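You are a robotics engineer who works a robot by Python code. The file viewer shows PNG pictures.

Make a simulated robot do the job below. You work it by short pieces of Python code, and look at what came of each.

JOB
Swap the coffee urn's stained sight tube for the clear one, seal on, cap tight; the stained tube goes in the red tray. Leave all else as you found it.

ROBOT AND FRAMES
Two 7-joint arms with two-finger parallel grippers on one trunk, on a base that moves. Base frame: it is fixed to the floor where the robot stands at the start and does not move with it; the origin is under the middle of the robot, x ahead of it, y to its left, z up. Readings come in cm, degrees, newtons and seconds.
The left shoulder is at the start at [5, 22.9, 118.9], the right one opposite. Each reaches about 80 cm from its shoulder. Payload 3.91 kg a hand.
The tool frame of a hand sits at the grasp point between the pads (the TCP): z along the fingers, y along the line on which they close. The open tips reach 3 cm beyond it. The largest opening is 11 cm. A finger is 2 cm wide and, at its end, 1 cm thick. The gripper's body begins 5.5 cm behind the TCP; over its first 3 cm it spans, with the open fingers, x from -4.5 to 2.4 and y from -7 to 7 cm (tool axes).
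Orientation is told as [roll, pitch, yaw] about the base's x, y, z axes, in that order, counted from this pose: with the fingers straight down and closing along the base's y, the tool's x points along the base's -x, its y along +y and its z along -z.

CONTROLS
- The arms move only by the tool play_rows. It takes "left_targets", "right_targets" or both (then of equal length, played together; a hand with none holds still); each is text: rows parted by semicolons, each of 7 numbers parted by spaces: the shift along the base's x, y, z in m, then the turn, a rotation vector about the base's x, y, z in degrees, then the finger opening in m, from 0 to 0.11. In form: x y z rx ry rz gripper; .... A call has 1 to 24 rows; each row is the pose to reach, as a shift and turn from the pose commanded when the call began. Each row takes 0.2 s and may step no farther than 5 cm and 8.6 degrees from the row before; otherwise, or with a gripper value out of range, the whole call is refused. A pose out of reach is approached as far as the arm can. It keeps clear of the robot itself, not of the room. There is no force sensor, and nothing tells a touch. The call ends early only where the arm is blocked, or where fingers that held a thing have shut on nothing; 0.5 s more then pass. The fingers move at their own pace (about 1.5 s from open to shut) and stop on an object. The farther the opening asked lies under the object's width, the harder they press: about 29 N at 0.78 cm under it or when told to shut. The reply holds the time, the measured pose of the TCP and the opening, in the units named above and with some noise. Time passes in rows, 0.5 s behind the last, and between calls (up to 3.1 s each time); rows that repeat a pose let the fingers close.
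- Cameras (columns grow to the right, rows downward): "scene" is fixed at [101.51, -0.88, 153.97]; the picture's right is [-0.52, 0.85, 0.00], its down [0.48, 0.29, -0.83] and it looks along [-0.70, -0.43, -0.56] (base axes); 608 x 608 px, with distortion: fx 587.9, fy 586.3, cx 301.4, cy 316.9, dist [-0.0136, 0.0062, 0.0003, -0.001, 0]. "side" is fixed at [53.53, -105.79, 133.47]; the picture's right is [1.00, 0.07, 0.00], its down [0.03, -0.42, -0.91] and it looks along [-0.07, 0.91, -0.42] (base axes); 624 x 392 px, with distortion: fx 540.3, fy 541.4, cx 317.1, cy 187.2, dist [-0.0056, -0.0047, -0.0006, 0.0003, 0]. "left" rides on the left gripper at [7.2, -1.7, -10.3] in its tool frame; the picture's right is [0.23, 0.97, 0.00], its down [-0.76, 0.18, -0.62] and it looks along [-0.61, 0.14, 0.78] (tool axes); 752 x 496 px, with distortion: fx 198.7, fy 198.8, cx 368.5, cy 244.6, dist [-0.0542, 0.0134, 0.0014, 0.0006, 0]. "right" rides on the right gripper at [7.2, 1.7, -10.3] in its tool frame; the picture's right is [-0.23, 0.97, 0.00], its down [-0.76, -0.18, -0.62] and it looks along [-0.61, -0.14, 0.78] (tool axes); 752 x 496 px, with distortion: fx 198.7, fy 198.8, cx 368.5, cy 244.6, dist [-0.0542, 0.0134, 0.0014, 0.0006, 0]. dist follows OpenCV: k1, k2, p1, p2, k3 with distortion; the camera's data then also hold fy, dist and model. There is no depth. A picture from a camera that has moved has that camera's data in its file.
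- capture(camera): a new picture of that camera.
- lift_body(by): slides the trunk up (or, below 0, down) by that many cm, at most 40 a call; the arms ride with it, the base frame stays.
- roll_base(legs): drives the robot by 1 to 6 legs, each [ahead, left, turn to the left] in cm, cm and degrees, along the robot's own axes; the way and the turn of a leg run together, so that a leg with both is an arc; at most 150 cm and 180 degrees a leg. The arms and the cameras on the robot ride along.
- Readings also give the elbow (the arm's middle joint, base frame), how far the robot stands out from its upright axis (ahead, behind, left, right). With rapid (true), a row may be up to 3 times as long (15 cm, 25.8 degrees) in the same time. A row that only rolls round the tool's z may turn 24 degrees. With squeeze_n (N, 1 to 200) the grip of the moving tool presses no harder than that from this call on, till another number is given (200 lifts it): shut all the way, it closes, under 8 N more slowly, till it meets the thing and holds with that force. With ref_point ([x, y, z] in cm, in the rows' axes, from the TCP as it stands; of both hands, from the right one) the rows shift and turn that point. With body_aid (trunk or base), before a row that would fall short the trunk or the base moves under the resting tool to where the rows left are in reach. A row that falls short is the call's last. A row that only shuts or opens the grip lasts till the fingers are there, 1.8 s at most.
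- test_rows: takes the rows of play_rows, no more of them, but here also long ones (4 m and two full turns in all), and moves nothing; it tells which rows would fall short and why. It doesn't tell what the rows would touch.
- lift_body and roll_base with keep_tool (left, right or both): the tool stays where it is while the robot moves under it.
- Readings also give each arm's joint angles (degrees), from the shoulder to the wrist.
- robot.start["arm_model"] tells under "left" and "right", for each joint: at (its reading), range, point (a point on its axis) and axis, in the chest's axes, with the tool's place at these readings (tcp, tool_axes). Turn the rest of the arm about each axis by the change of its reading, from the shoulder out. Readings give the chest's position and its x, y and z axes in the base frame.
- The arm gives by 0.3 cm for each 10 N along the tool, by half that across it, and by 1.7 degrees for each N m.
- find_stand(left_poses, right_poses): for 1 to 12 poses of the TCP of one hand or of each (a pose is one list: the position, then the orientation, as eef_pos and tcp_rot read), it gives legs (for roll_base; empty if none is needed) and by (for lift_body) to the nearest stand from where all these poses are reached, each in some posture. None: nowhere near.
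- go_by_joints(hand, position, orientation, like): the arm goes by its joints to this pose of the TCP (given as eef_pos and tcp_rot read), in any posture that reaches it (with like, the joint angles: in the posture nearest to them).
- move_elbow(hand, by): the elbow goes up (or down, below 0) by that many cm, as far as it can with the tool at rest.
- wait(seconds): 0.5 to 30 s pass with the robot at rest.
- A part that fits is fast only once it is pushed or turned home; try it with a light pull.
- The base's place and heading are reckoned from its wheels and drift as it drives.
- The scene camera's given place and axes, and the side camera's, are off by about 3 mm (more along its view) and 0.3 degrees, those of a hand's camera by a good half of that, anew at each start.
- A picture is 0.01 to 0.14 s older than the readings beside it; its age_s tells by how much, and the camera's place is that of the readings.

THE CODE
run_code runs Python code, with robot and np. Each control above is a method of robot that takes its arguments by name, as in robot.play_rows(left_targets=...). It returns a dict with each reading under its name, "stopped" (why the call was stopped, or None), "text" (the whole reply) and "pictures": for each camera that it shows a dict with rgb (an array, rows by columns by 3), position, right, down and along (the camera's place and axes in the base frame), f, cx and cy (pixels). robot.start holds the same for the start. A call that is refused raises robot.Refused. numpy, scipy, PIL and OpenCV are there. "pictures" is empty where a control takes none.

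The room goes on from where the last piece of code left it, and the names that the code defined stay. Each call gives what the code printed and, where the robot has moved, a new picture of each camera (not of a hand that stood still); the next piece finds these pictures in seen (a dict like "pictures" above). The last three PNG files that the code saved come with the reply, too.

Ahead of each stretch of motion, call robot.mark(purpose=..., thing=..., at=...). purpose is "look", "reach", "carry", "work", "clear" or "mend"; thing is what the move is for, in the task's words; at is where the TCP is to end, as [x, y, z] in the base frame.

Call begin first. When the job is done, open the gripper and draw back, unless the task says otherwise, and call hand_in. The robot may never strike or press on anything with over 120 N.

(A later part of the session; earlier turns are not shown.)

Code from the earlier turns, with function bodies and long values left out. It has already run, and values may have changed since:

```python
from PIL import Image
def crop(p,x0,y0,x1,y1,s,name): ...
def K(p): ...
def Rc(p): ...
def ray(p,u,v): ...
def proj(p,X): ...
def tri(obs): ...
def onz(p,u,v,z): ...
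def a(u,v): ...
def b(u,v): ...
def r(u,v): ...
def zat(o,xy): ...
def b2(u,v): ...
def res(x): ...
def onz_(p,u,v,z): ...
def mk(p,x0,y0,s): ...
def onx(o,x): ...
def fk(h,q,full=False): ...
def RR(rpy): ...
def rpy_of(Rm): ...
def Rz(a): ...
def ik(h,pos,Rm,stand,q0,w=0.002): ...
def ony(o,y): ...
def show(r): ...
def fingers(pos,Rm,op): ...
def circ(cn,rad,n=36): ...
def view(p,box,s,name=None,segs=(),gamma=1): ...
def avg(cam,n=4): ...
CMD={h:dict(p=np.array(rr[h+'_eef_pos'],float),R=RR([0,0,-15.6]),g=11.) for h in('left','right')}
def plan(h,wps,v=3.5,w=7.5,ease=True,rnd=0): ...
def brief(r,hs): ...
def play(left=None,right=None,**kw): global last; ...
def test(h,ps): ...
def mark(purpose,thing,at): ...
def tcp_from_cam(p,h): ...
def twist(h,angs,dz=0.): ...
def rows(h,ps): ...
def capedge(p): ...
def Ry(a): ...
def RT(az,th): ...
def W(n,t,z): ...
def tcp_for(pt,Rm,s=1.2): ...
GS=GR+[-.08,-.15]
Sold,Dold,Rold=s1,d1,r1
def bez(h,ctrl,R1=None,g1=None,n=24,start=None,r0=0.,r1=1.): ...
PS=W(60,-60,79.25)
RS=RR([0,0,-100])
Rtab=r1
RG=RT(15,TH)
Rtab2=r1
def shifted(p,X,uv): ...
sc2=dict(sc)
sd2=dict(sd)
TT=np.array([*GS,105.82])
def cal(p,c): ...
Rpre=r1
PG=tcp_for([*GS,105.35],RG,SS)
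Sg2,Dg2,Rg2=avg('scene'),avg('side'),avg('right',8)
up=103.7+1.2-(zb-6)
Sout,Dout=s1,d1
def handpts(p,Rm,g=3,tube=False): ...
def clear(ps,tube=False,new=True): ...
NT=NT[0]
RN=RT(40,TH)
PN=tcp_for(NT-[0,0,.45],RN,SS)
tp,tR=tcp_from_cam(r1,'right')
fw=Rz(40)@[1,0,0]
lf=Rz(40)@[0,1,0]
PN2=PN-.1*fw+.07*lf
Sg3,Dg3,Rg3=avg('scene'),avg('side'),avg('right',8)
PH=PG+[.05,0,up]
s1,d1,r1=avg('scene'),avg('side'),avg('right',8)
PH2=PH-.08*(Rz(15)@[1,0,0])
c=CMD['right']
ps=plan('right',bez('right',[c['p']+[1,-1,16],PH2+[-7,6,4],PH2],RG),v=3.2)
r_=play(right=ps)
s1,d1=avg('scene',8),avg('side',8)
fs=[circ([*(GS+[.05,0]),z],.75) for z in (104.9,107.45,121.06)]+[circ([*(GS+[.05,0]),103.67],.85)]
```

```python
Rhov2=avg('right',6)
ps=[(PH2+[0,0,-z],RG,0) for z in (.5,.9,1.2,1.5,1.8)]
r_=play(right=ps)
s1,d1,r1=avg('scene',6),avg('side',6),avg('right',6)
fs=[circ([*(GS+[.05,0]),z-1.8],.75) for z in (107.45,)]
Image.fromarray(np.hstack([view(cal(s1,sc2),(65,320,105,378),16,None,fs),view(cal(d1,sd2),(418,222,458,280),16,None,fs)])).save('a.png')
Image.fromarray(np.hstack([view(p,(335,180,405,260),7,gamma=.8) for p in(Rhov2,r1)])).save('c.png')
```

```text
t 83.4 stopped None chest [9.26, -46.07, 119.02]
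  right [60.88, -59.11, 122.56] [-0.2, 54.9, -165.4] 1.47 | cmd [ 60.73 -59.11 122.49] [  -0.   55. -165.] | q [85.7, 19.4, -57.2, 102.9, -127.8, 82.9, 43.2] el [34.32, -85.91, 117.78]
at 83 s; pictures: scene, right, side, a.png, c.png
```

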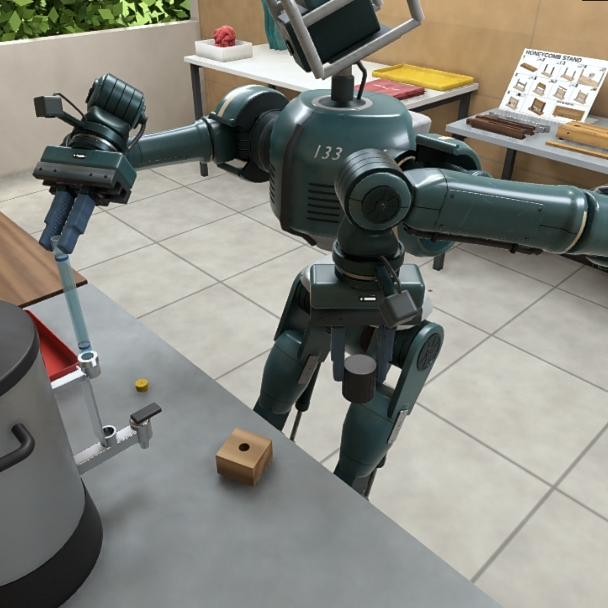

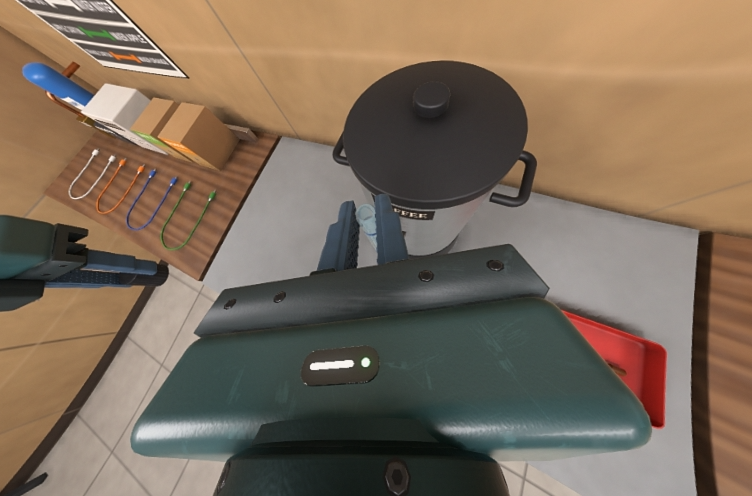

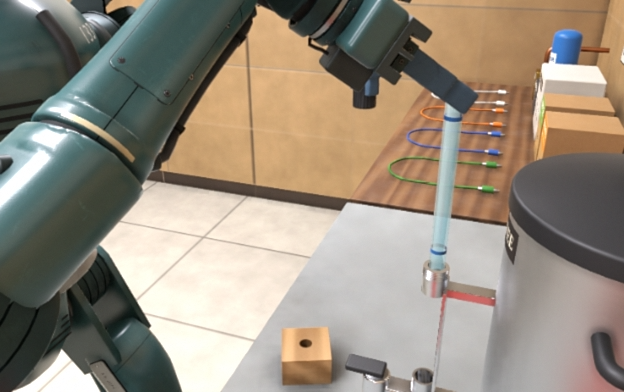

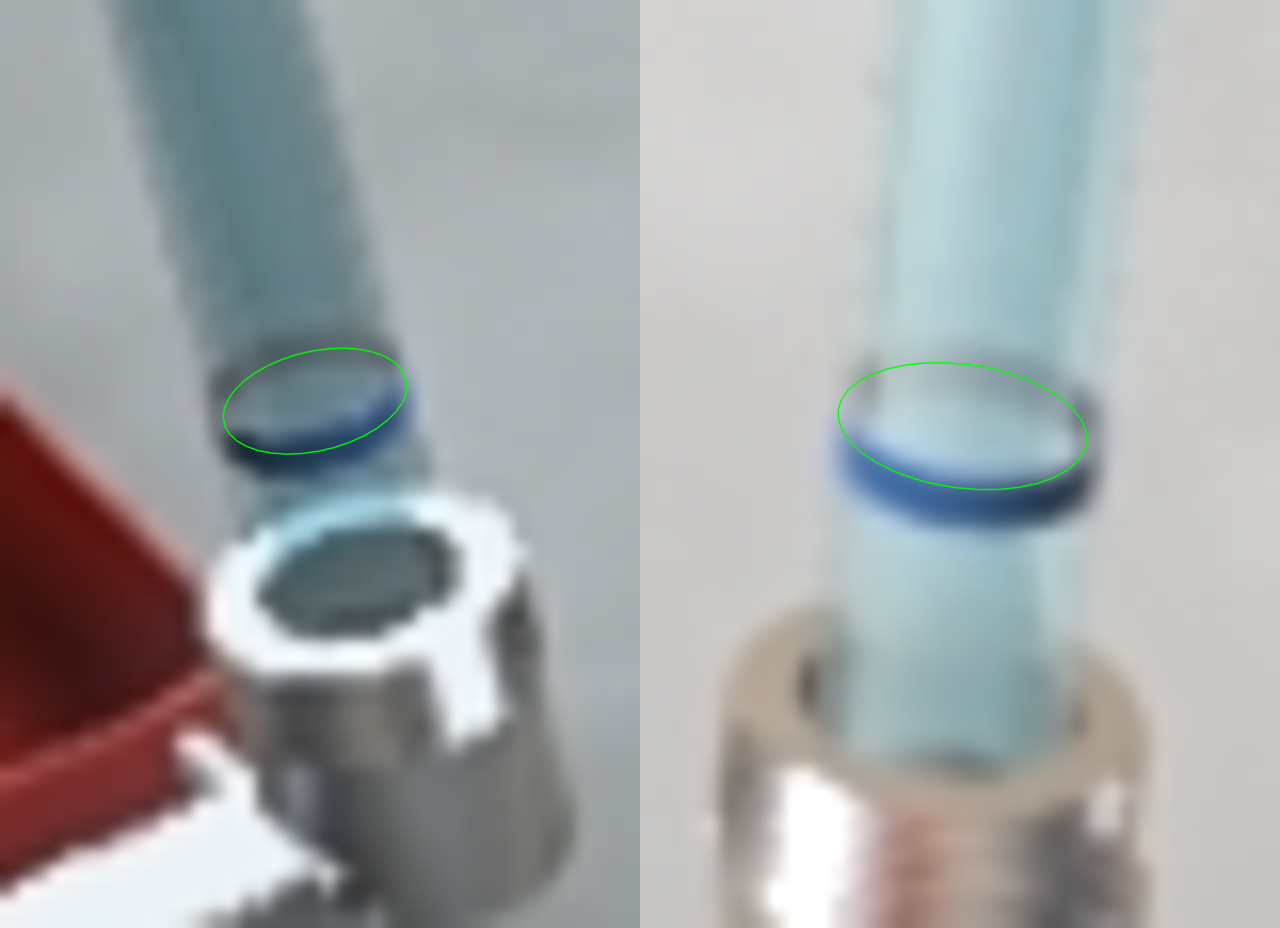

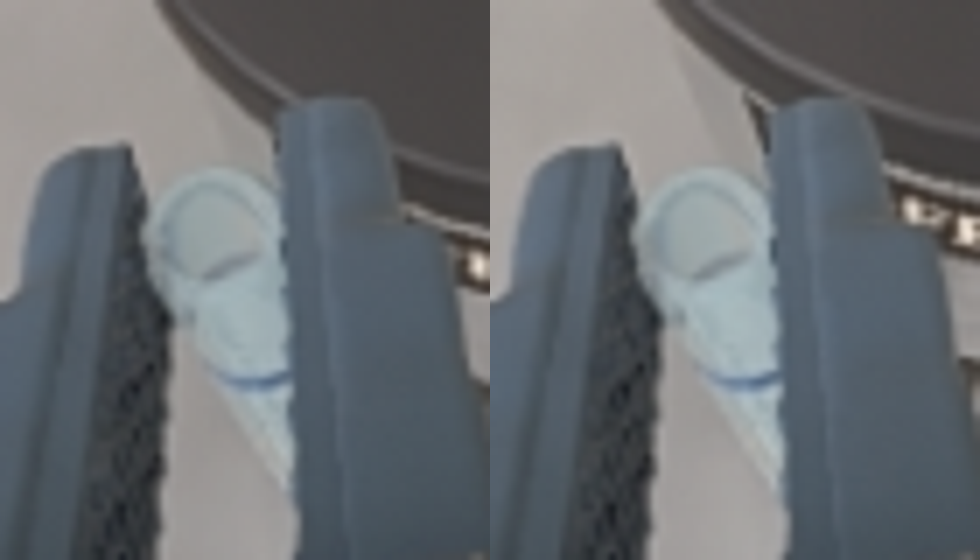

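```python
PG2=np.r_[PH2[:2]+[-.03,0],PG[2]]
r_=play(right=plan('right',[(PG2+[0,0,2.8],None,None)],v=1.4))
s1,d1,r1=avg('scene',6),avg('side',6),avg('right',6)
fs=[circ([62.37,-58.6,z],.75) for z in (87.1+2.8+2.55,87.1+2.8)]+[circ([62.37,-58.6,89.14],.9)]
Image.fromarray(np.hstack([view(cal(s1,sc2),(88,400,128,450),16,None,fs),view(cal(d1,sd2),(403,342,443,392),16,None,fs)])).save('a.png')
Image.fromarray(np.hstack([view(p,(335,180,405,260),7,gamma=.8) for p in(Rhov2,r1)])).save('c.png')
```

```text
t 85.9 stopped None chest [9.26, -46.07, 119.02]
  right [60.95, -59.03, 109.42] [-0.2, 54.9, -165.4] 1.47 | cmd [ 60.7  -59.11 109.3 ] [  -0.   55. -165.] | q [70.3, 24.0, -65.1, 109.5, -142.4, 72.7, 47.5] el [31.64, -87.57, 110.05]
at 86 s; pictures: scene, right, side, a.png, c.png
```

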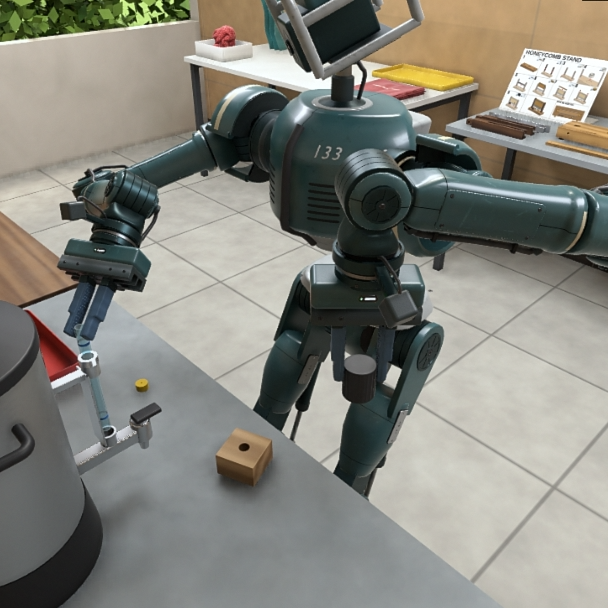

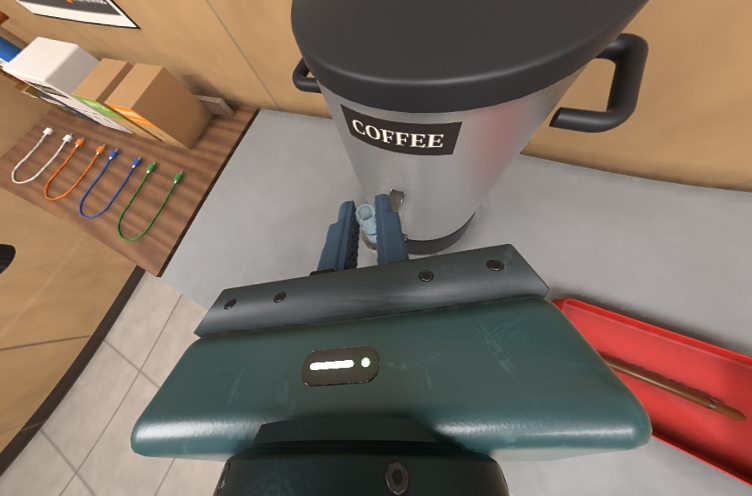

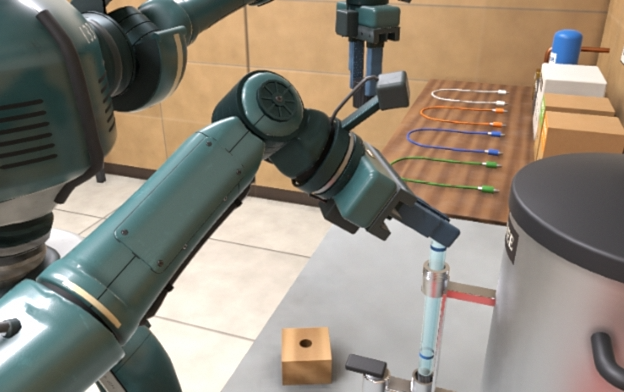

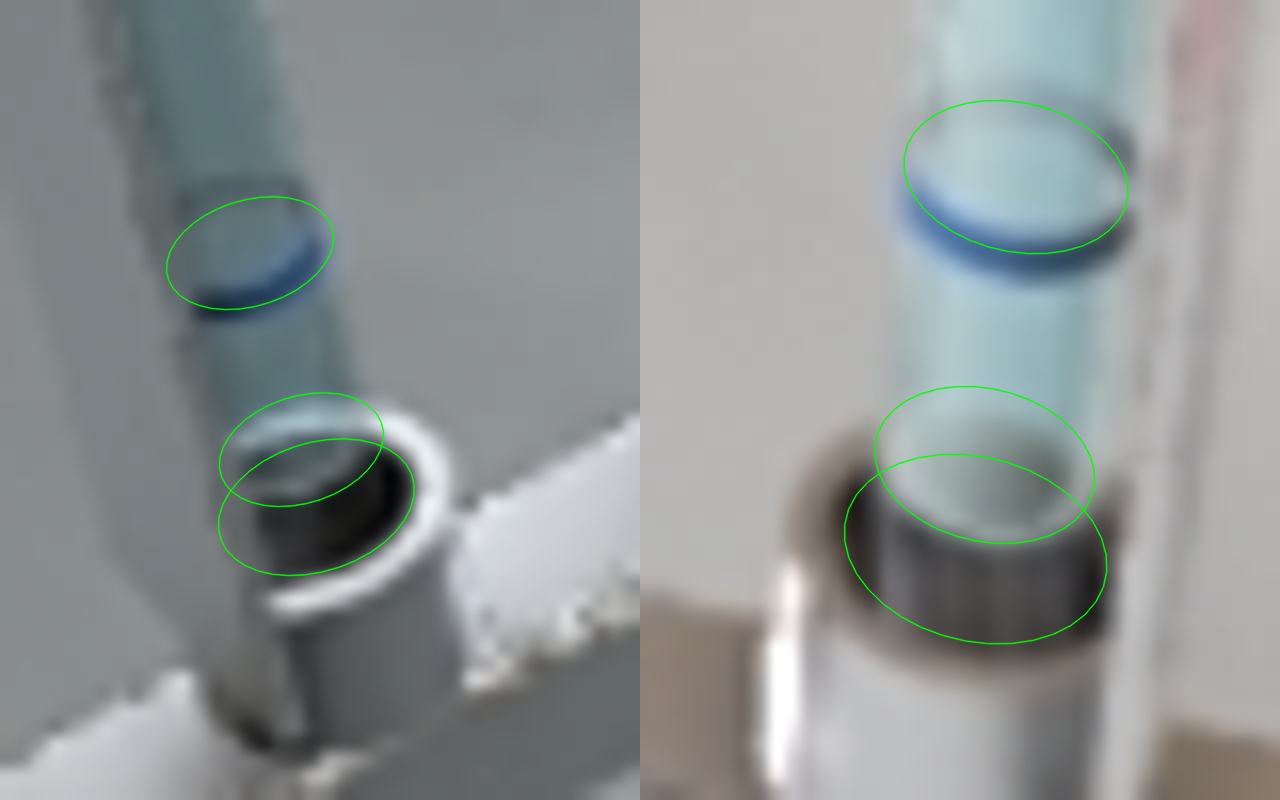

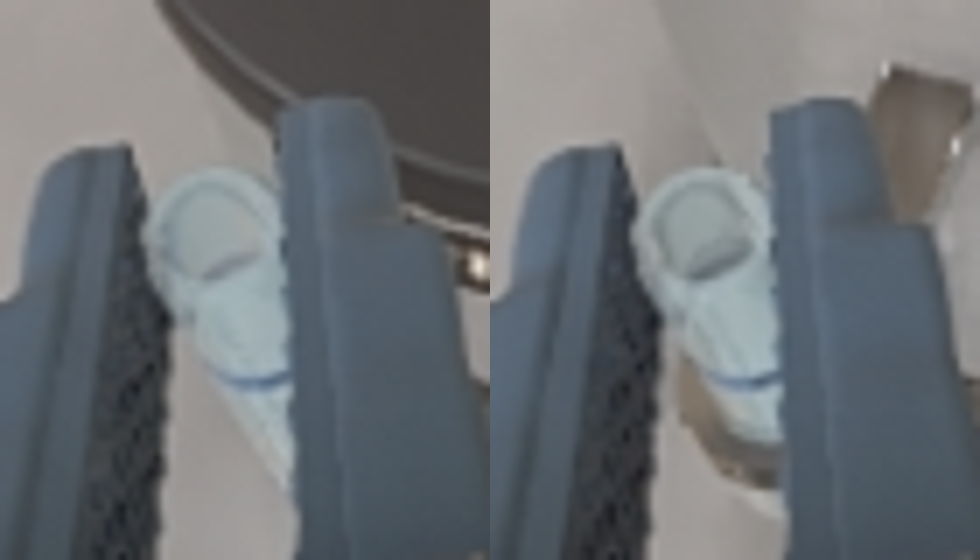

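```python
mark('work','clear tube',PG2)
PG3=PG2+[-.02,.03,0]
ps=[(PG3+[0,0,z],RG,0) for z in (2.3,1.8,1.3,.8,.4,.1,-.15)]
r_=play(right=ps)
s1,d1,r1=avg('scene',6),avg('side',6),avg('right',6)
print(tcp_from_cam(r1,'right')[0],tcp_from_cam(Rg2,'right')[0])
Image.fromarray(np.hstack([view(p,(60,320,130,455),8,gamma=.8) for p in(Sg2,s1)])).save('a.png')
Image.fromarray(np.hstack([view(p,(400,230,470,392),7,gamma=.8) for p in(Dg2,d1)])).save('b.png')
Image.fromarray(np.hstack([view(p,(335,180,405,260),7,gamma=.8) for p in(Rhov2,r1,Rg2)])).save('c.png')
```

```text
t 87.5 stopped None chest [9.25, -46.07, 119.03]
  right [60.77, -59.03, 106.54] [-0.2, 55.1, -165.2] 1.47 | cmd [ 60.68 -59.08 106.35] [  -0.   55. -165.] | q [67.1, 24.4, -66.8, 109.5, -146.0, 70.2, 48.1] el [30.98, -87.34, 108.42]
[ 60.86365963 -58.99004946 106.68194007] [ 60.78973798 -58.79544904 106.73339175]
at 88 s; pictures: scene, right, side, a.png, b.png, c.png
```

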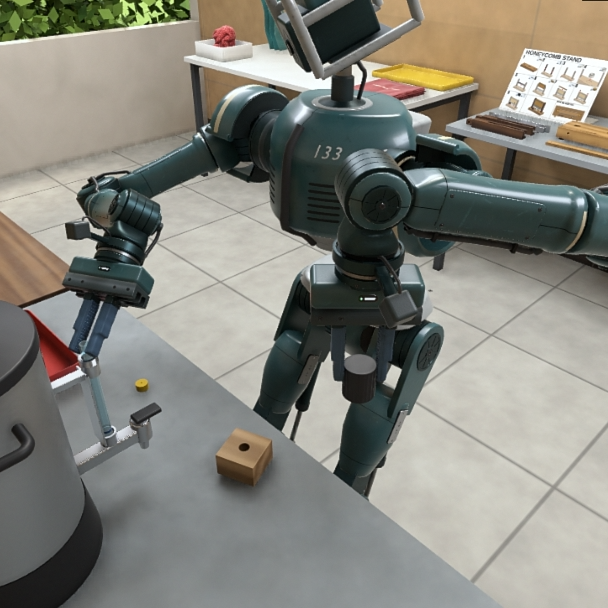

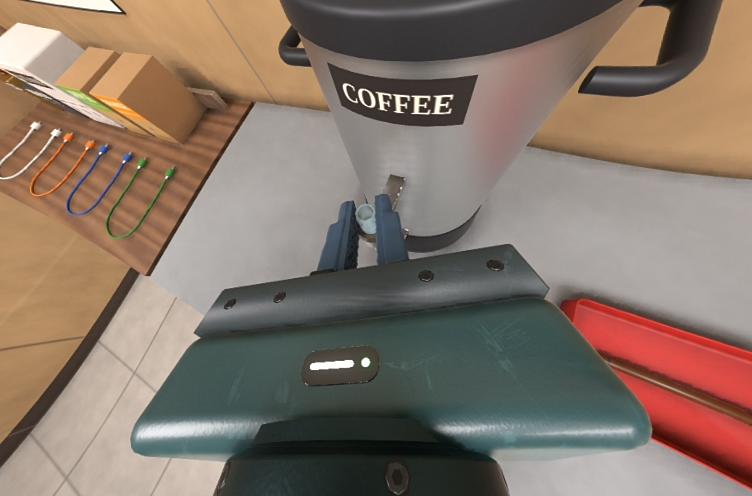

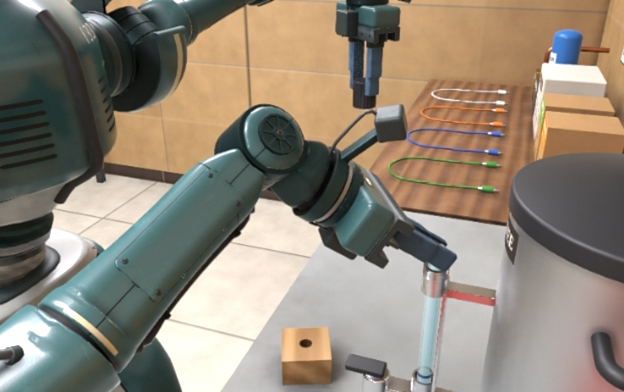

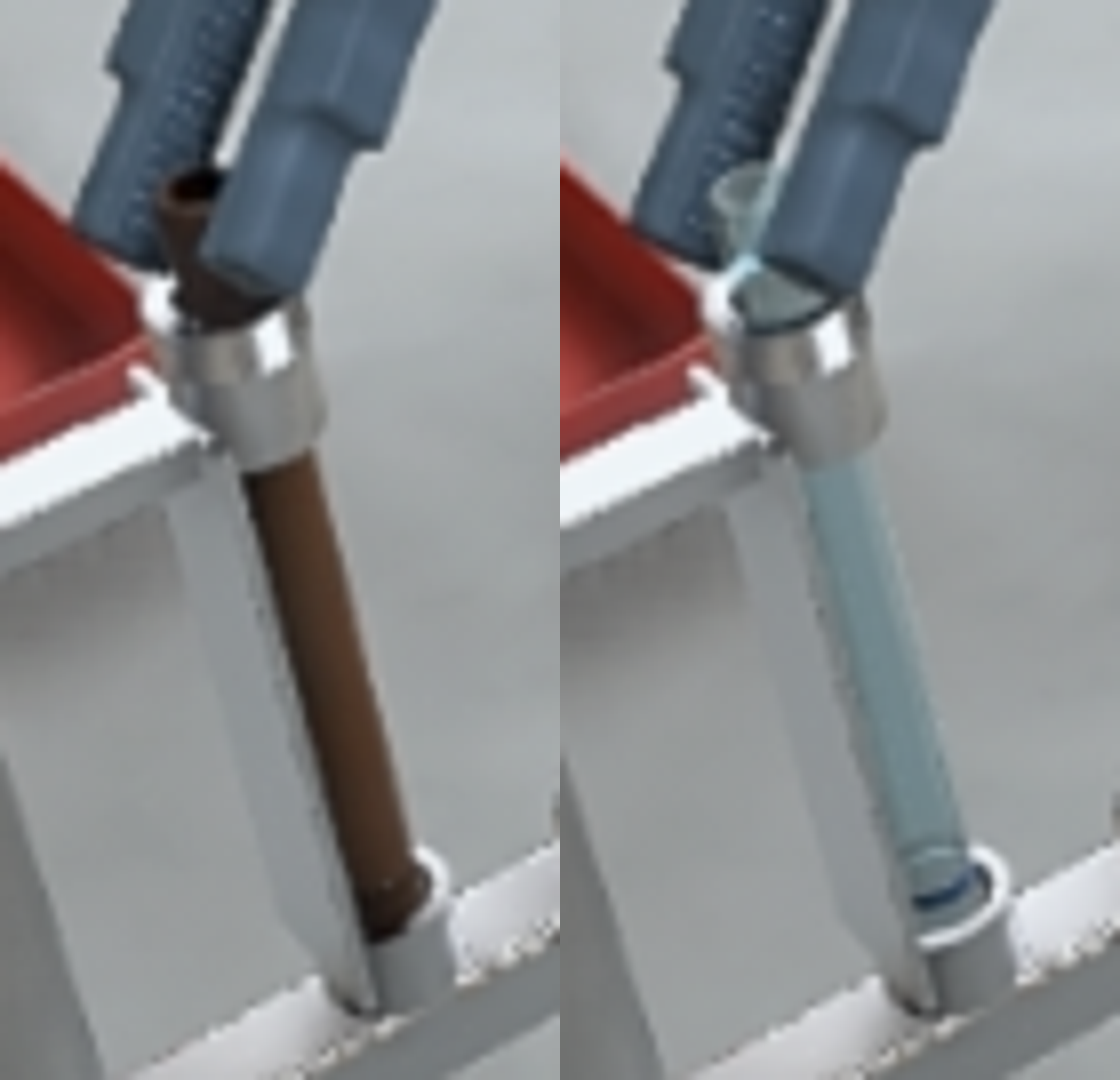

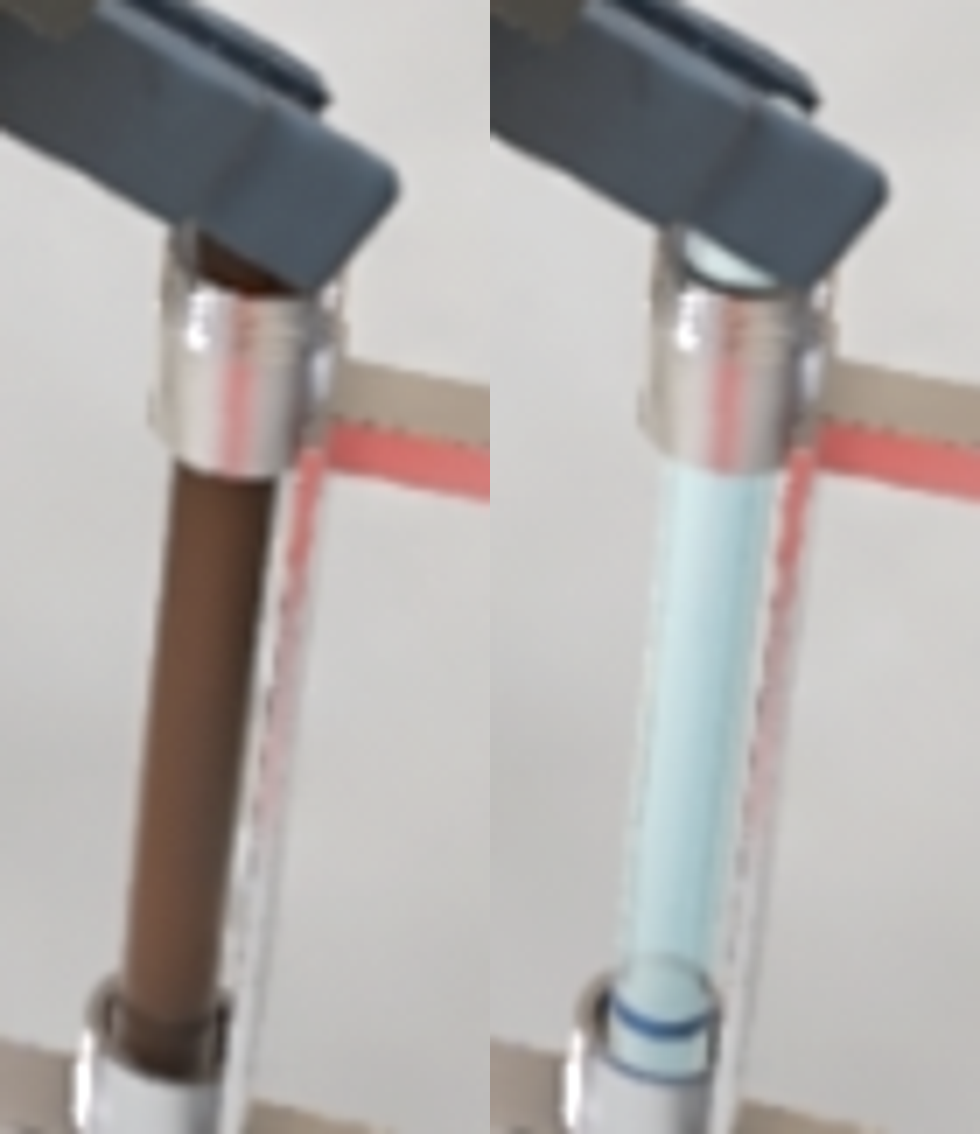

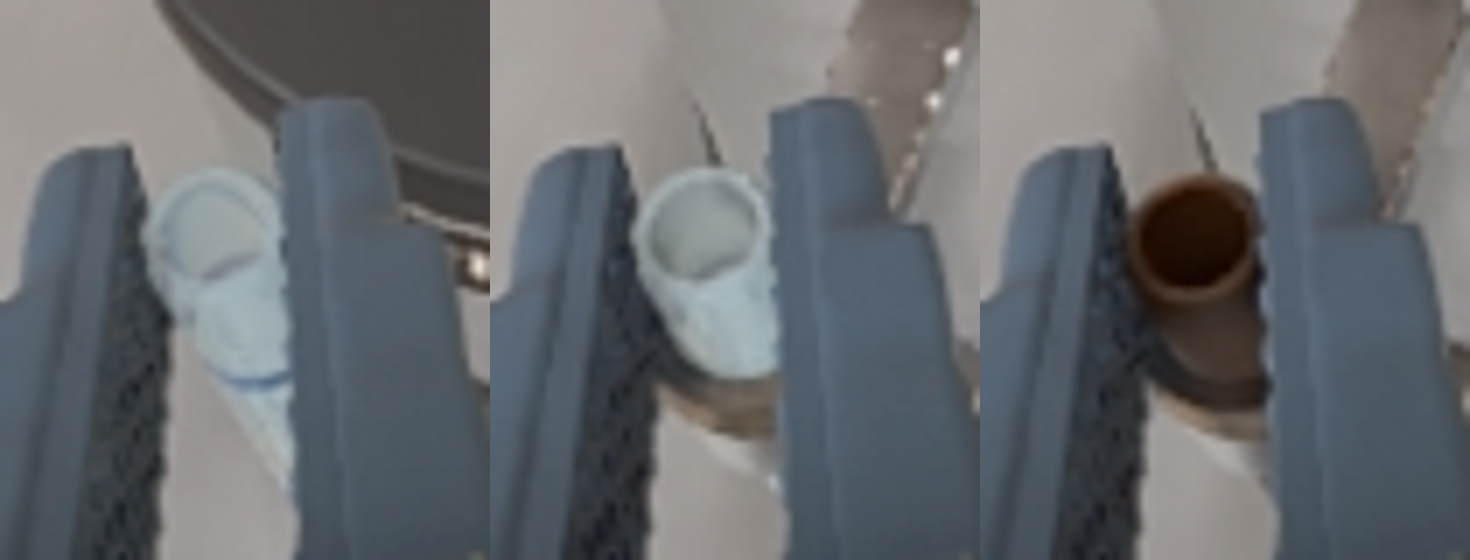

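```python
def ringrow(p):
    g=p['rgb'][368:384,422:427,0].astype(float).mean(1);return g.round(0)
print(ringrow(Dg2),ringrow(d1))
mark('clear','clear tube',PG3-RG[:,2]*4)
r_=play(right=[(CMD['right']['p'],RG,3.8)])
c=CMD['right']
ps=plan('right',bez('right',[c['p']-RG[:,2]*14,PS+[0,0,22],PS+[0,0,2.5]],RS,3.8,r0=.1,r1=.95))
clear(ps,False,False);test('right',ps)
mark('reach','seal',PS)
r_=play(right=ps)
s1,d1,r1=avg('scene',8),avg('side',8),avg('right',6)
Snew,Dnew=s1,d1
fs=[circ(TT,.75)]
Image.fromarray(np.hstack([view(cal(p,sc2),(70,332,105,375),16,None,fs) for p in(Sold,s1)])).save('a.png')
Image.fromarray(np.hstack([view(cal(p,sd2),(418,235,458,280),16,None,fs) for p in(Dold,d1)])).save('b.png')
tp0,tR0=tcp_from_cam(Rtab,'right');tp,tR=tcp_from_cam(r1,'right')
hole0=onz_(*mk(Rtab,325,150,8)(332,530),tp0[2]-1.7)-tp0;print(hole0)
Image.fromarray(np.hstack([view(Rtab2,(325,150,415,250),8,None,[circ(tp0+hole0,.2)],gamma=.8),view(r1,(325,150,415,250),8,None,[circ(tp+hole0-[0,0,2.5],.2)],gamma=.8)])).save('c.png')
```

```text
[78. 77. 74. 73. 71. 69. 66. 61. 51. 47. 46. 44. 40. 36. 33. 40.] [158. 161. 160. 158. 156. 152. 150. 127.  66.  54.  97. 142. 149. 149.
 145. 115.]
t 88.3 stopped None chest [9.26, -46.07, 119.02]
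  right [60.83, -59.06, 106.51] [-0.2, 55.0, -165.4] 3.75 | cmd [ 60.68 -59.08 106.35] [  -0.   55. -165.] | q [66.9, 24.5, -66.9, 109.6, -146.3, 70.0, 48.2] el [30.81, -87.41, 108.4]
[ 59.3 -59.5 107.2] urn 4.4 gauge 2.1 tap 15.8 new  table 28.5 end [ 45. -68. 124.]
[ 56.5 -60.7 108.4] urn 7.1 gauge 4.3 tap 16.8 new  table 29.6 end [ 43. -69. 126.]
[ 54.4 -61.8 108.7] urn 9.2 gauge 6.3 tap 16.8 new  table 29.6 end [ 42. -70. 128.]
[ 52.3 -63.1 108.4] urn 11.1 gauge 8.0 tap 16.5 new  table 29.1 end [ 42. -72. 128.]
[ 50.5 -64.6 107.6] urn 13.0 gauge 9.6 tap 16.1 new  table 28.1 end [ 42. -72. 129.]
[ 48.8 -66.  106.2] urn 14.9 gauge 11.4 tap 15.8 new  table 26.6 end [ 43. -73. 128.]
[ 47.2 -67.5 104.4] urn 15.2 gauge 13.3 tap 15.4 new  table 24.7 end [ 43. -74. 127.]
[ 45.9 -68.9 102.1] urn 15.4 gauge 15.1 tap 15.1 new  table 22.4 end [ 44. -74. 125.]
[ 44.7 -70.2  99.4] urn 16.0 gauge 14.9 tap 15.0 new  table 19.7 end [ 44. -74. 123.]
[ 43.8 -71.4  96.4] urn 16.7 gauge 13.2 tap 14.8 new  table 16.8 end [ 45. -73. 120.]
[ 43.1 -72.3  93.3] urn 17.3 gauge 12.4 tap 15.1 new  table 13.7 end [ 45. -73. 117.]
[ 42.6 -73.   90.1] urn 17.9 gauge 12.5 tap 14.1 new  table 10.6 end [ 46. -72. 114.]
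[ 42.2 -73.4  86.8] urn 18.4 gauge 12.8 tap 10.5 new  table 7.5 end [ 47. -71. 110.]
[ 42.1 -73.7  83.4] urn 18.8 gauge 13.0 tap 7.8 new  table 4.2 end [ 47. -70. 106.]
[ 42.  -73.7  81.8] urn 18.8 gauge 13.1 tap 7.0 new  table 2.5 end [ 47. -70. 105.]
every row is in reach
t 91.9 stopped None chest [9.26, -46.06, 119.05]
  right [42.2, -73.66, 81.79] [0.1, -0.3, -99.9] 3.75 | cmd [ 42.04 -73.71  81.75] [   0.    0. -100.] | q [59.1, 45.1, -86.4, 108.3, -116.9, 79.8, -30.6] el [21.57, -94.92, 107.09]
[ 0.01011925  0.41038728 -1.7       ]
at 92 s; pictures: scene, right, side, a.png, b.png, c.png
```

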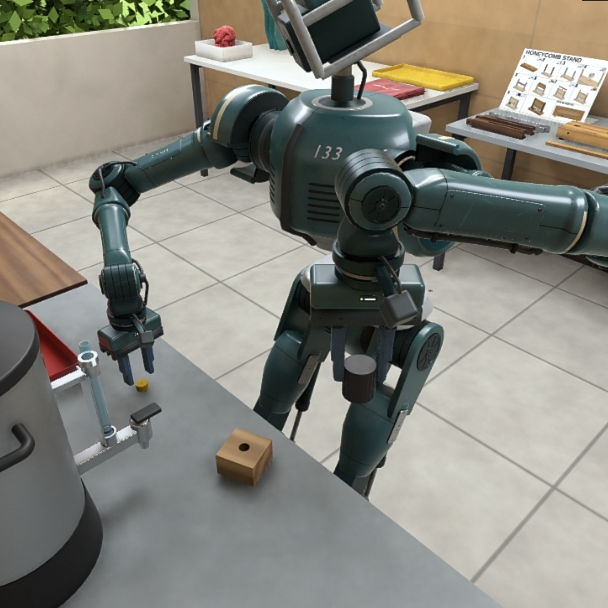

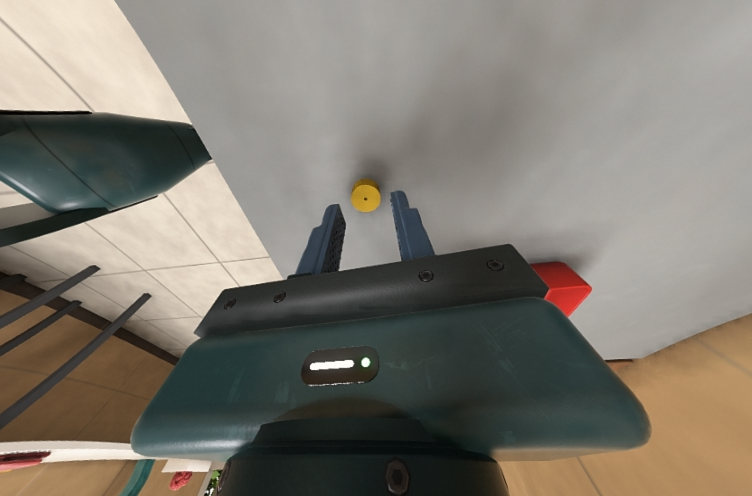

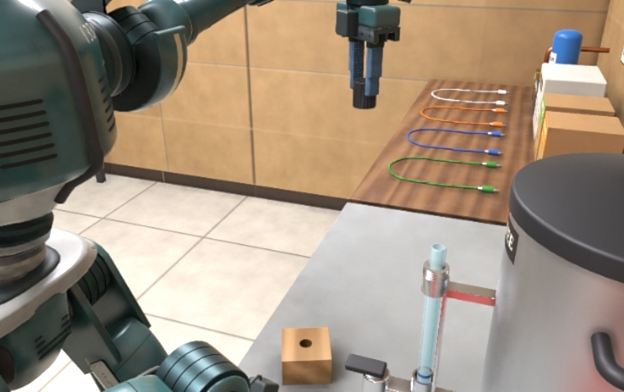

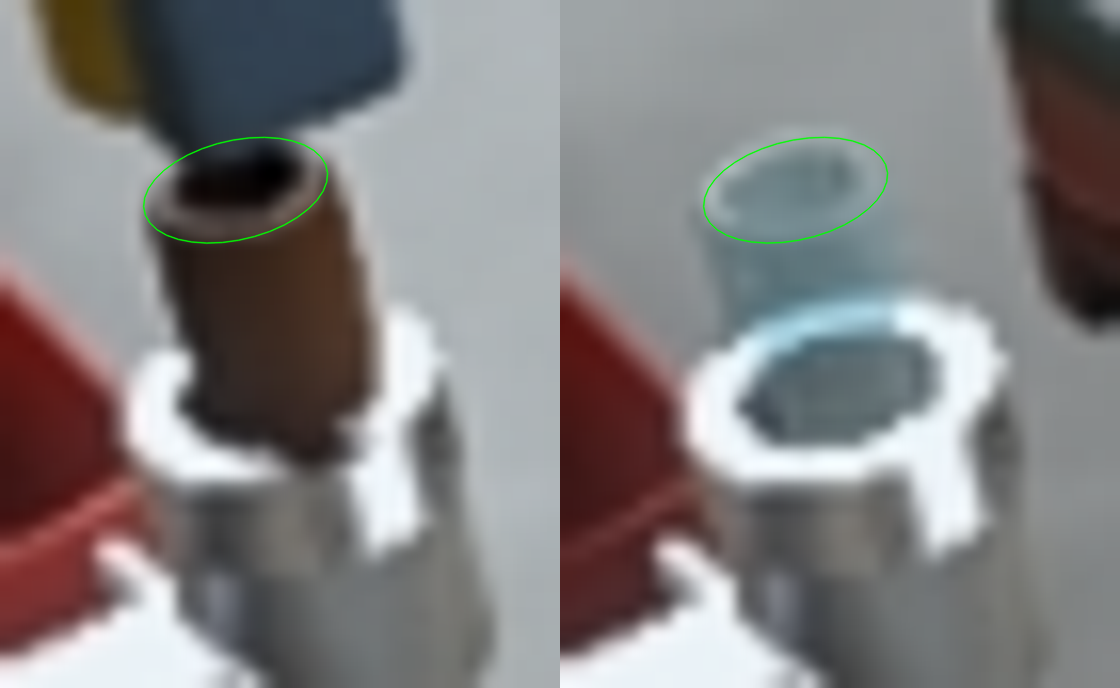

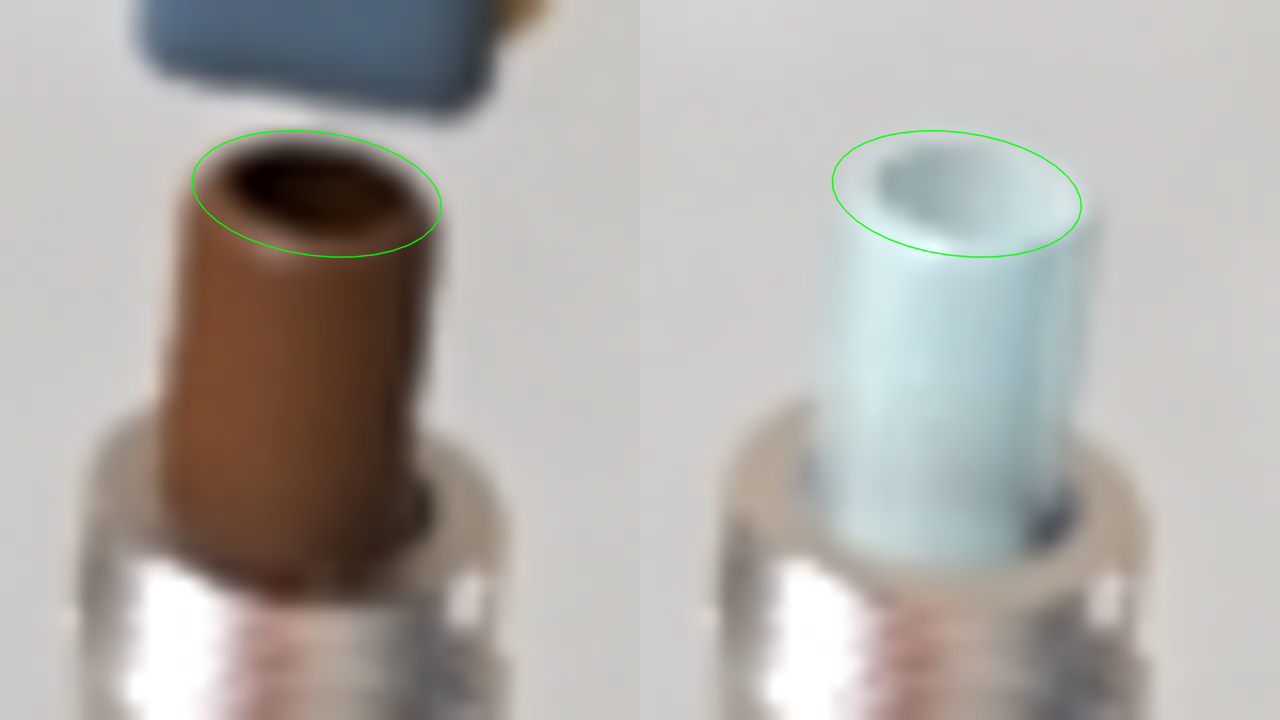

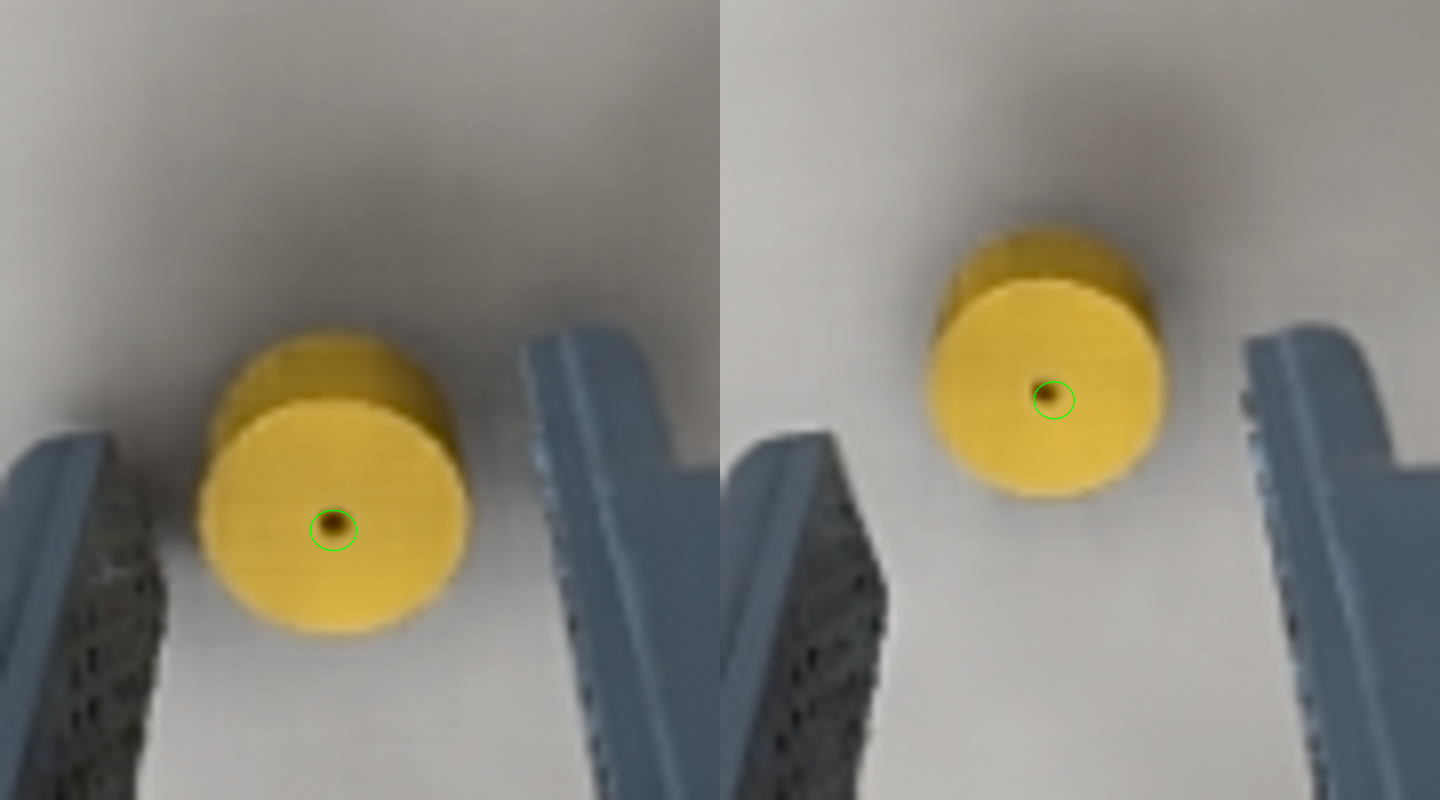

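```python
PS2=PS+[-.08,.01,-.12]
ps=plan('right',[(PS2,None,3.4)],v=1.2);ps+=[(PS2,RS,0)]
r_=play(right=ps,squeeze_n=15)
assert 2.2<r_['right_opening']<2.5
Rg4=avg('right',6)
GS2=GS+[.08,-.02];RD=RR([0,0,-15.6])
ps=plan('right',bez('right',[PS2+[0,0,24],W(63,-53,116),[*GS2,110.7]],RD))
clear(ps,False,False)
mark('carry','seal',[*GS2,108.2])
r_=play(right=ps)
s1,d1,r1=avg('scene',8),avg('side',8),avg('right',6)
fs=[circ(TT,.75)]+fingers(np.r_[GS,110.7],RD,2.37)
Image.fromarray(np.hstack([view(cal(p,sc2),(65,315,105,370),16,None,fs) for p in(Sold,s1)])).save('a.png')
Image.fromarray(np.hstack([view(cal(p,sd2),(420,215,460,270),16,None,fs) for p in(Dold,d1)])).save('b.png')
Image.fromarray(np.hstack([view(p,(340,160,395,240),12,gamma=.8) for p in(Rold,r1)])).save('c.png')
```

```text
t 93.7 stopped None chest [9.26, -46.07, 119.05]
  right [42.07, -73.5, 79.22] [0.1, -0.2, -99.9] 2.42 | cmd [ 41.96 -73.7   79.13] [   0.    0. -100.] | q [56.7, 44.0, -87.6, 105.4, -119.2, 76.9, -31.2] el [21.29, -93.93, 105.91]
[ 42.  -73.7  80.8] urn 19.2 gauge 13.4 tap 6.9 new  table 1.6 end [ 47. -70. 104.]
[ 42.  -73.6  84.1] urn 20.0 gauge 14.0 tap 8.7 new  table 4.9 end [ 47. -69. 107.]
[ 42.2 -73.4  87.4] urn 20.1 gauge 14.6 tap 11.2 new  table 8.2 end [ 47. -69. 110.]
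[ 42.4 -73.2  90.6] urn 19.9 gauge 15.3 tap 14.0 new  table 11.4 end [ 47. -68. 114.]
[ 42.8 -72.8  93.9] urn 19.6 gauge 15.8 tap 15.7 new  table 14.7 end [ 47. -68. 117.]
[ 43.3 -72.3  97.1] urn 19.2 gauge 15.6 tap 15.8 new  table 17.9 end [ 47. -67. 120.]
[ 44.1 -71.5 100.2] urn 18.1 gauge 14.8 tap 16.2 new  table 21.0 end [ 47. -66. 123.]
[ 45.1 -70.6 103.3] urn 16.7 gauge 14.4 tap 16.9 new  table 24.1 end [ 47. -65. 126.]
[ 46.4 -69.5 106. ] urn 15.1 gauge 14.4 tap 17.8 new  table 26.8 end [ 48. -63. 129.]
[ 48.2 -68.1 108.5] urn 13.2 gauge 14.0 tap 18.7 new  table 29.3 end [ 49. -62. 131.]
[ 50.3 -66.5 110.3] urn 11.2 gauge 11.7 tap 19.4 new  table 31.1 end [ 50. -60. 133.]
[ 52.8 -64.8 111.4] urn 9.3 gauge 9.3 tap 19.8 new  table 32.2 end [ 52. -58. 134.]
[ 55.5 -62.9 111.9] urn 7.5 gauge 7.0 tap 19.9 new  table 32.7 end [ 54. -57. 135.]
[ 58.3 -61.2 111.7] urn 5.1 gauge 5.2 tap 19.7 new  table 32.5 end [ 56. -55. 135.]
[ 61.  -59.5 111.1] urn 2.9 gauge 4.4 tap 19.2 new  table 31.9 end [ 58. -54. 134.]
[ 62.4 -58.7 110.7] urn 2.0 gauge 4.1 tap 18.9 new  table 31.5 end [ 59. -53. 134.]
t 97.4 stopped None chest [9.25, -46.08, 119.01]
  right [62.47, -58.62, 110.74] [0.3, 0.0, -15.6] 2.35 | cmd [ 62.42 -58.69 110.7 ] [  0.    0.  -15.6] | q [99.7, -1.0, -84.4, 51.6, -85.5, 100.1, -126.4] el [37.73, -75.09, 124.53]
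at 97 s; pictures: scene, right, side, a.png, b.png, c.png
```

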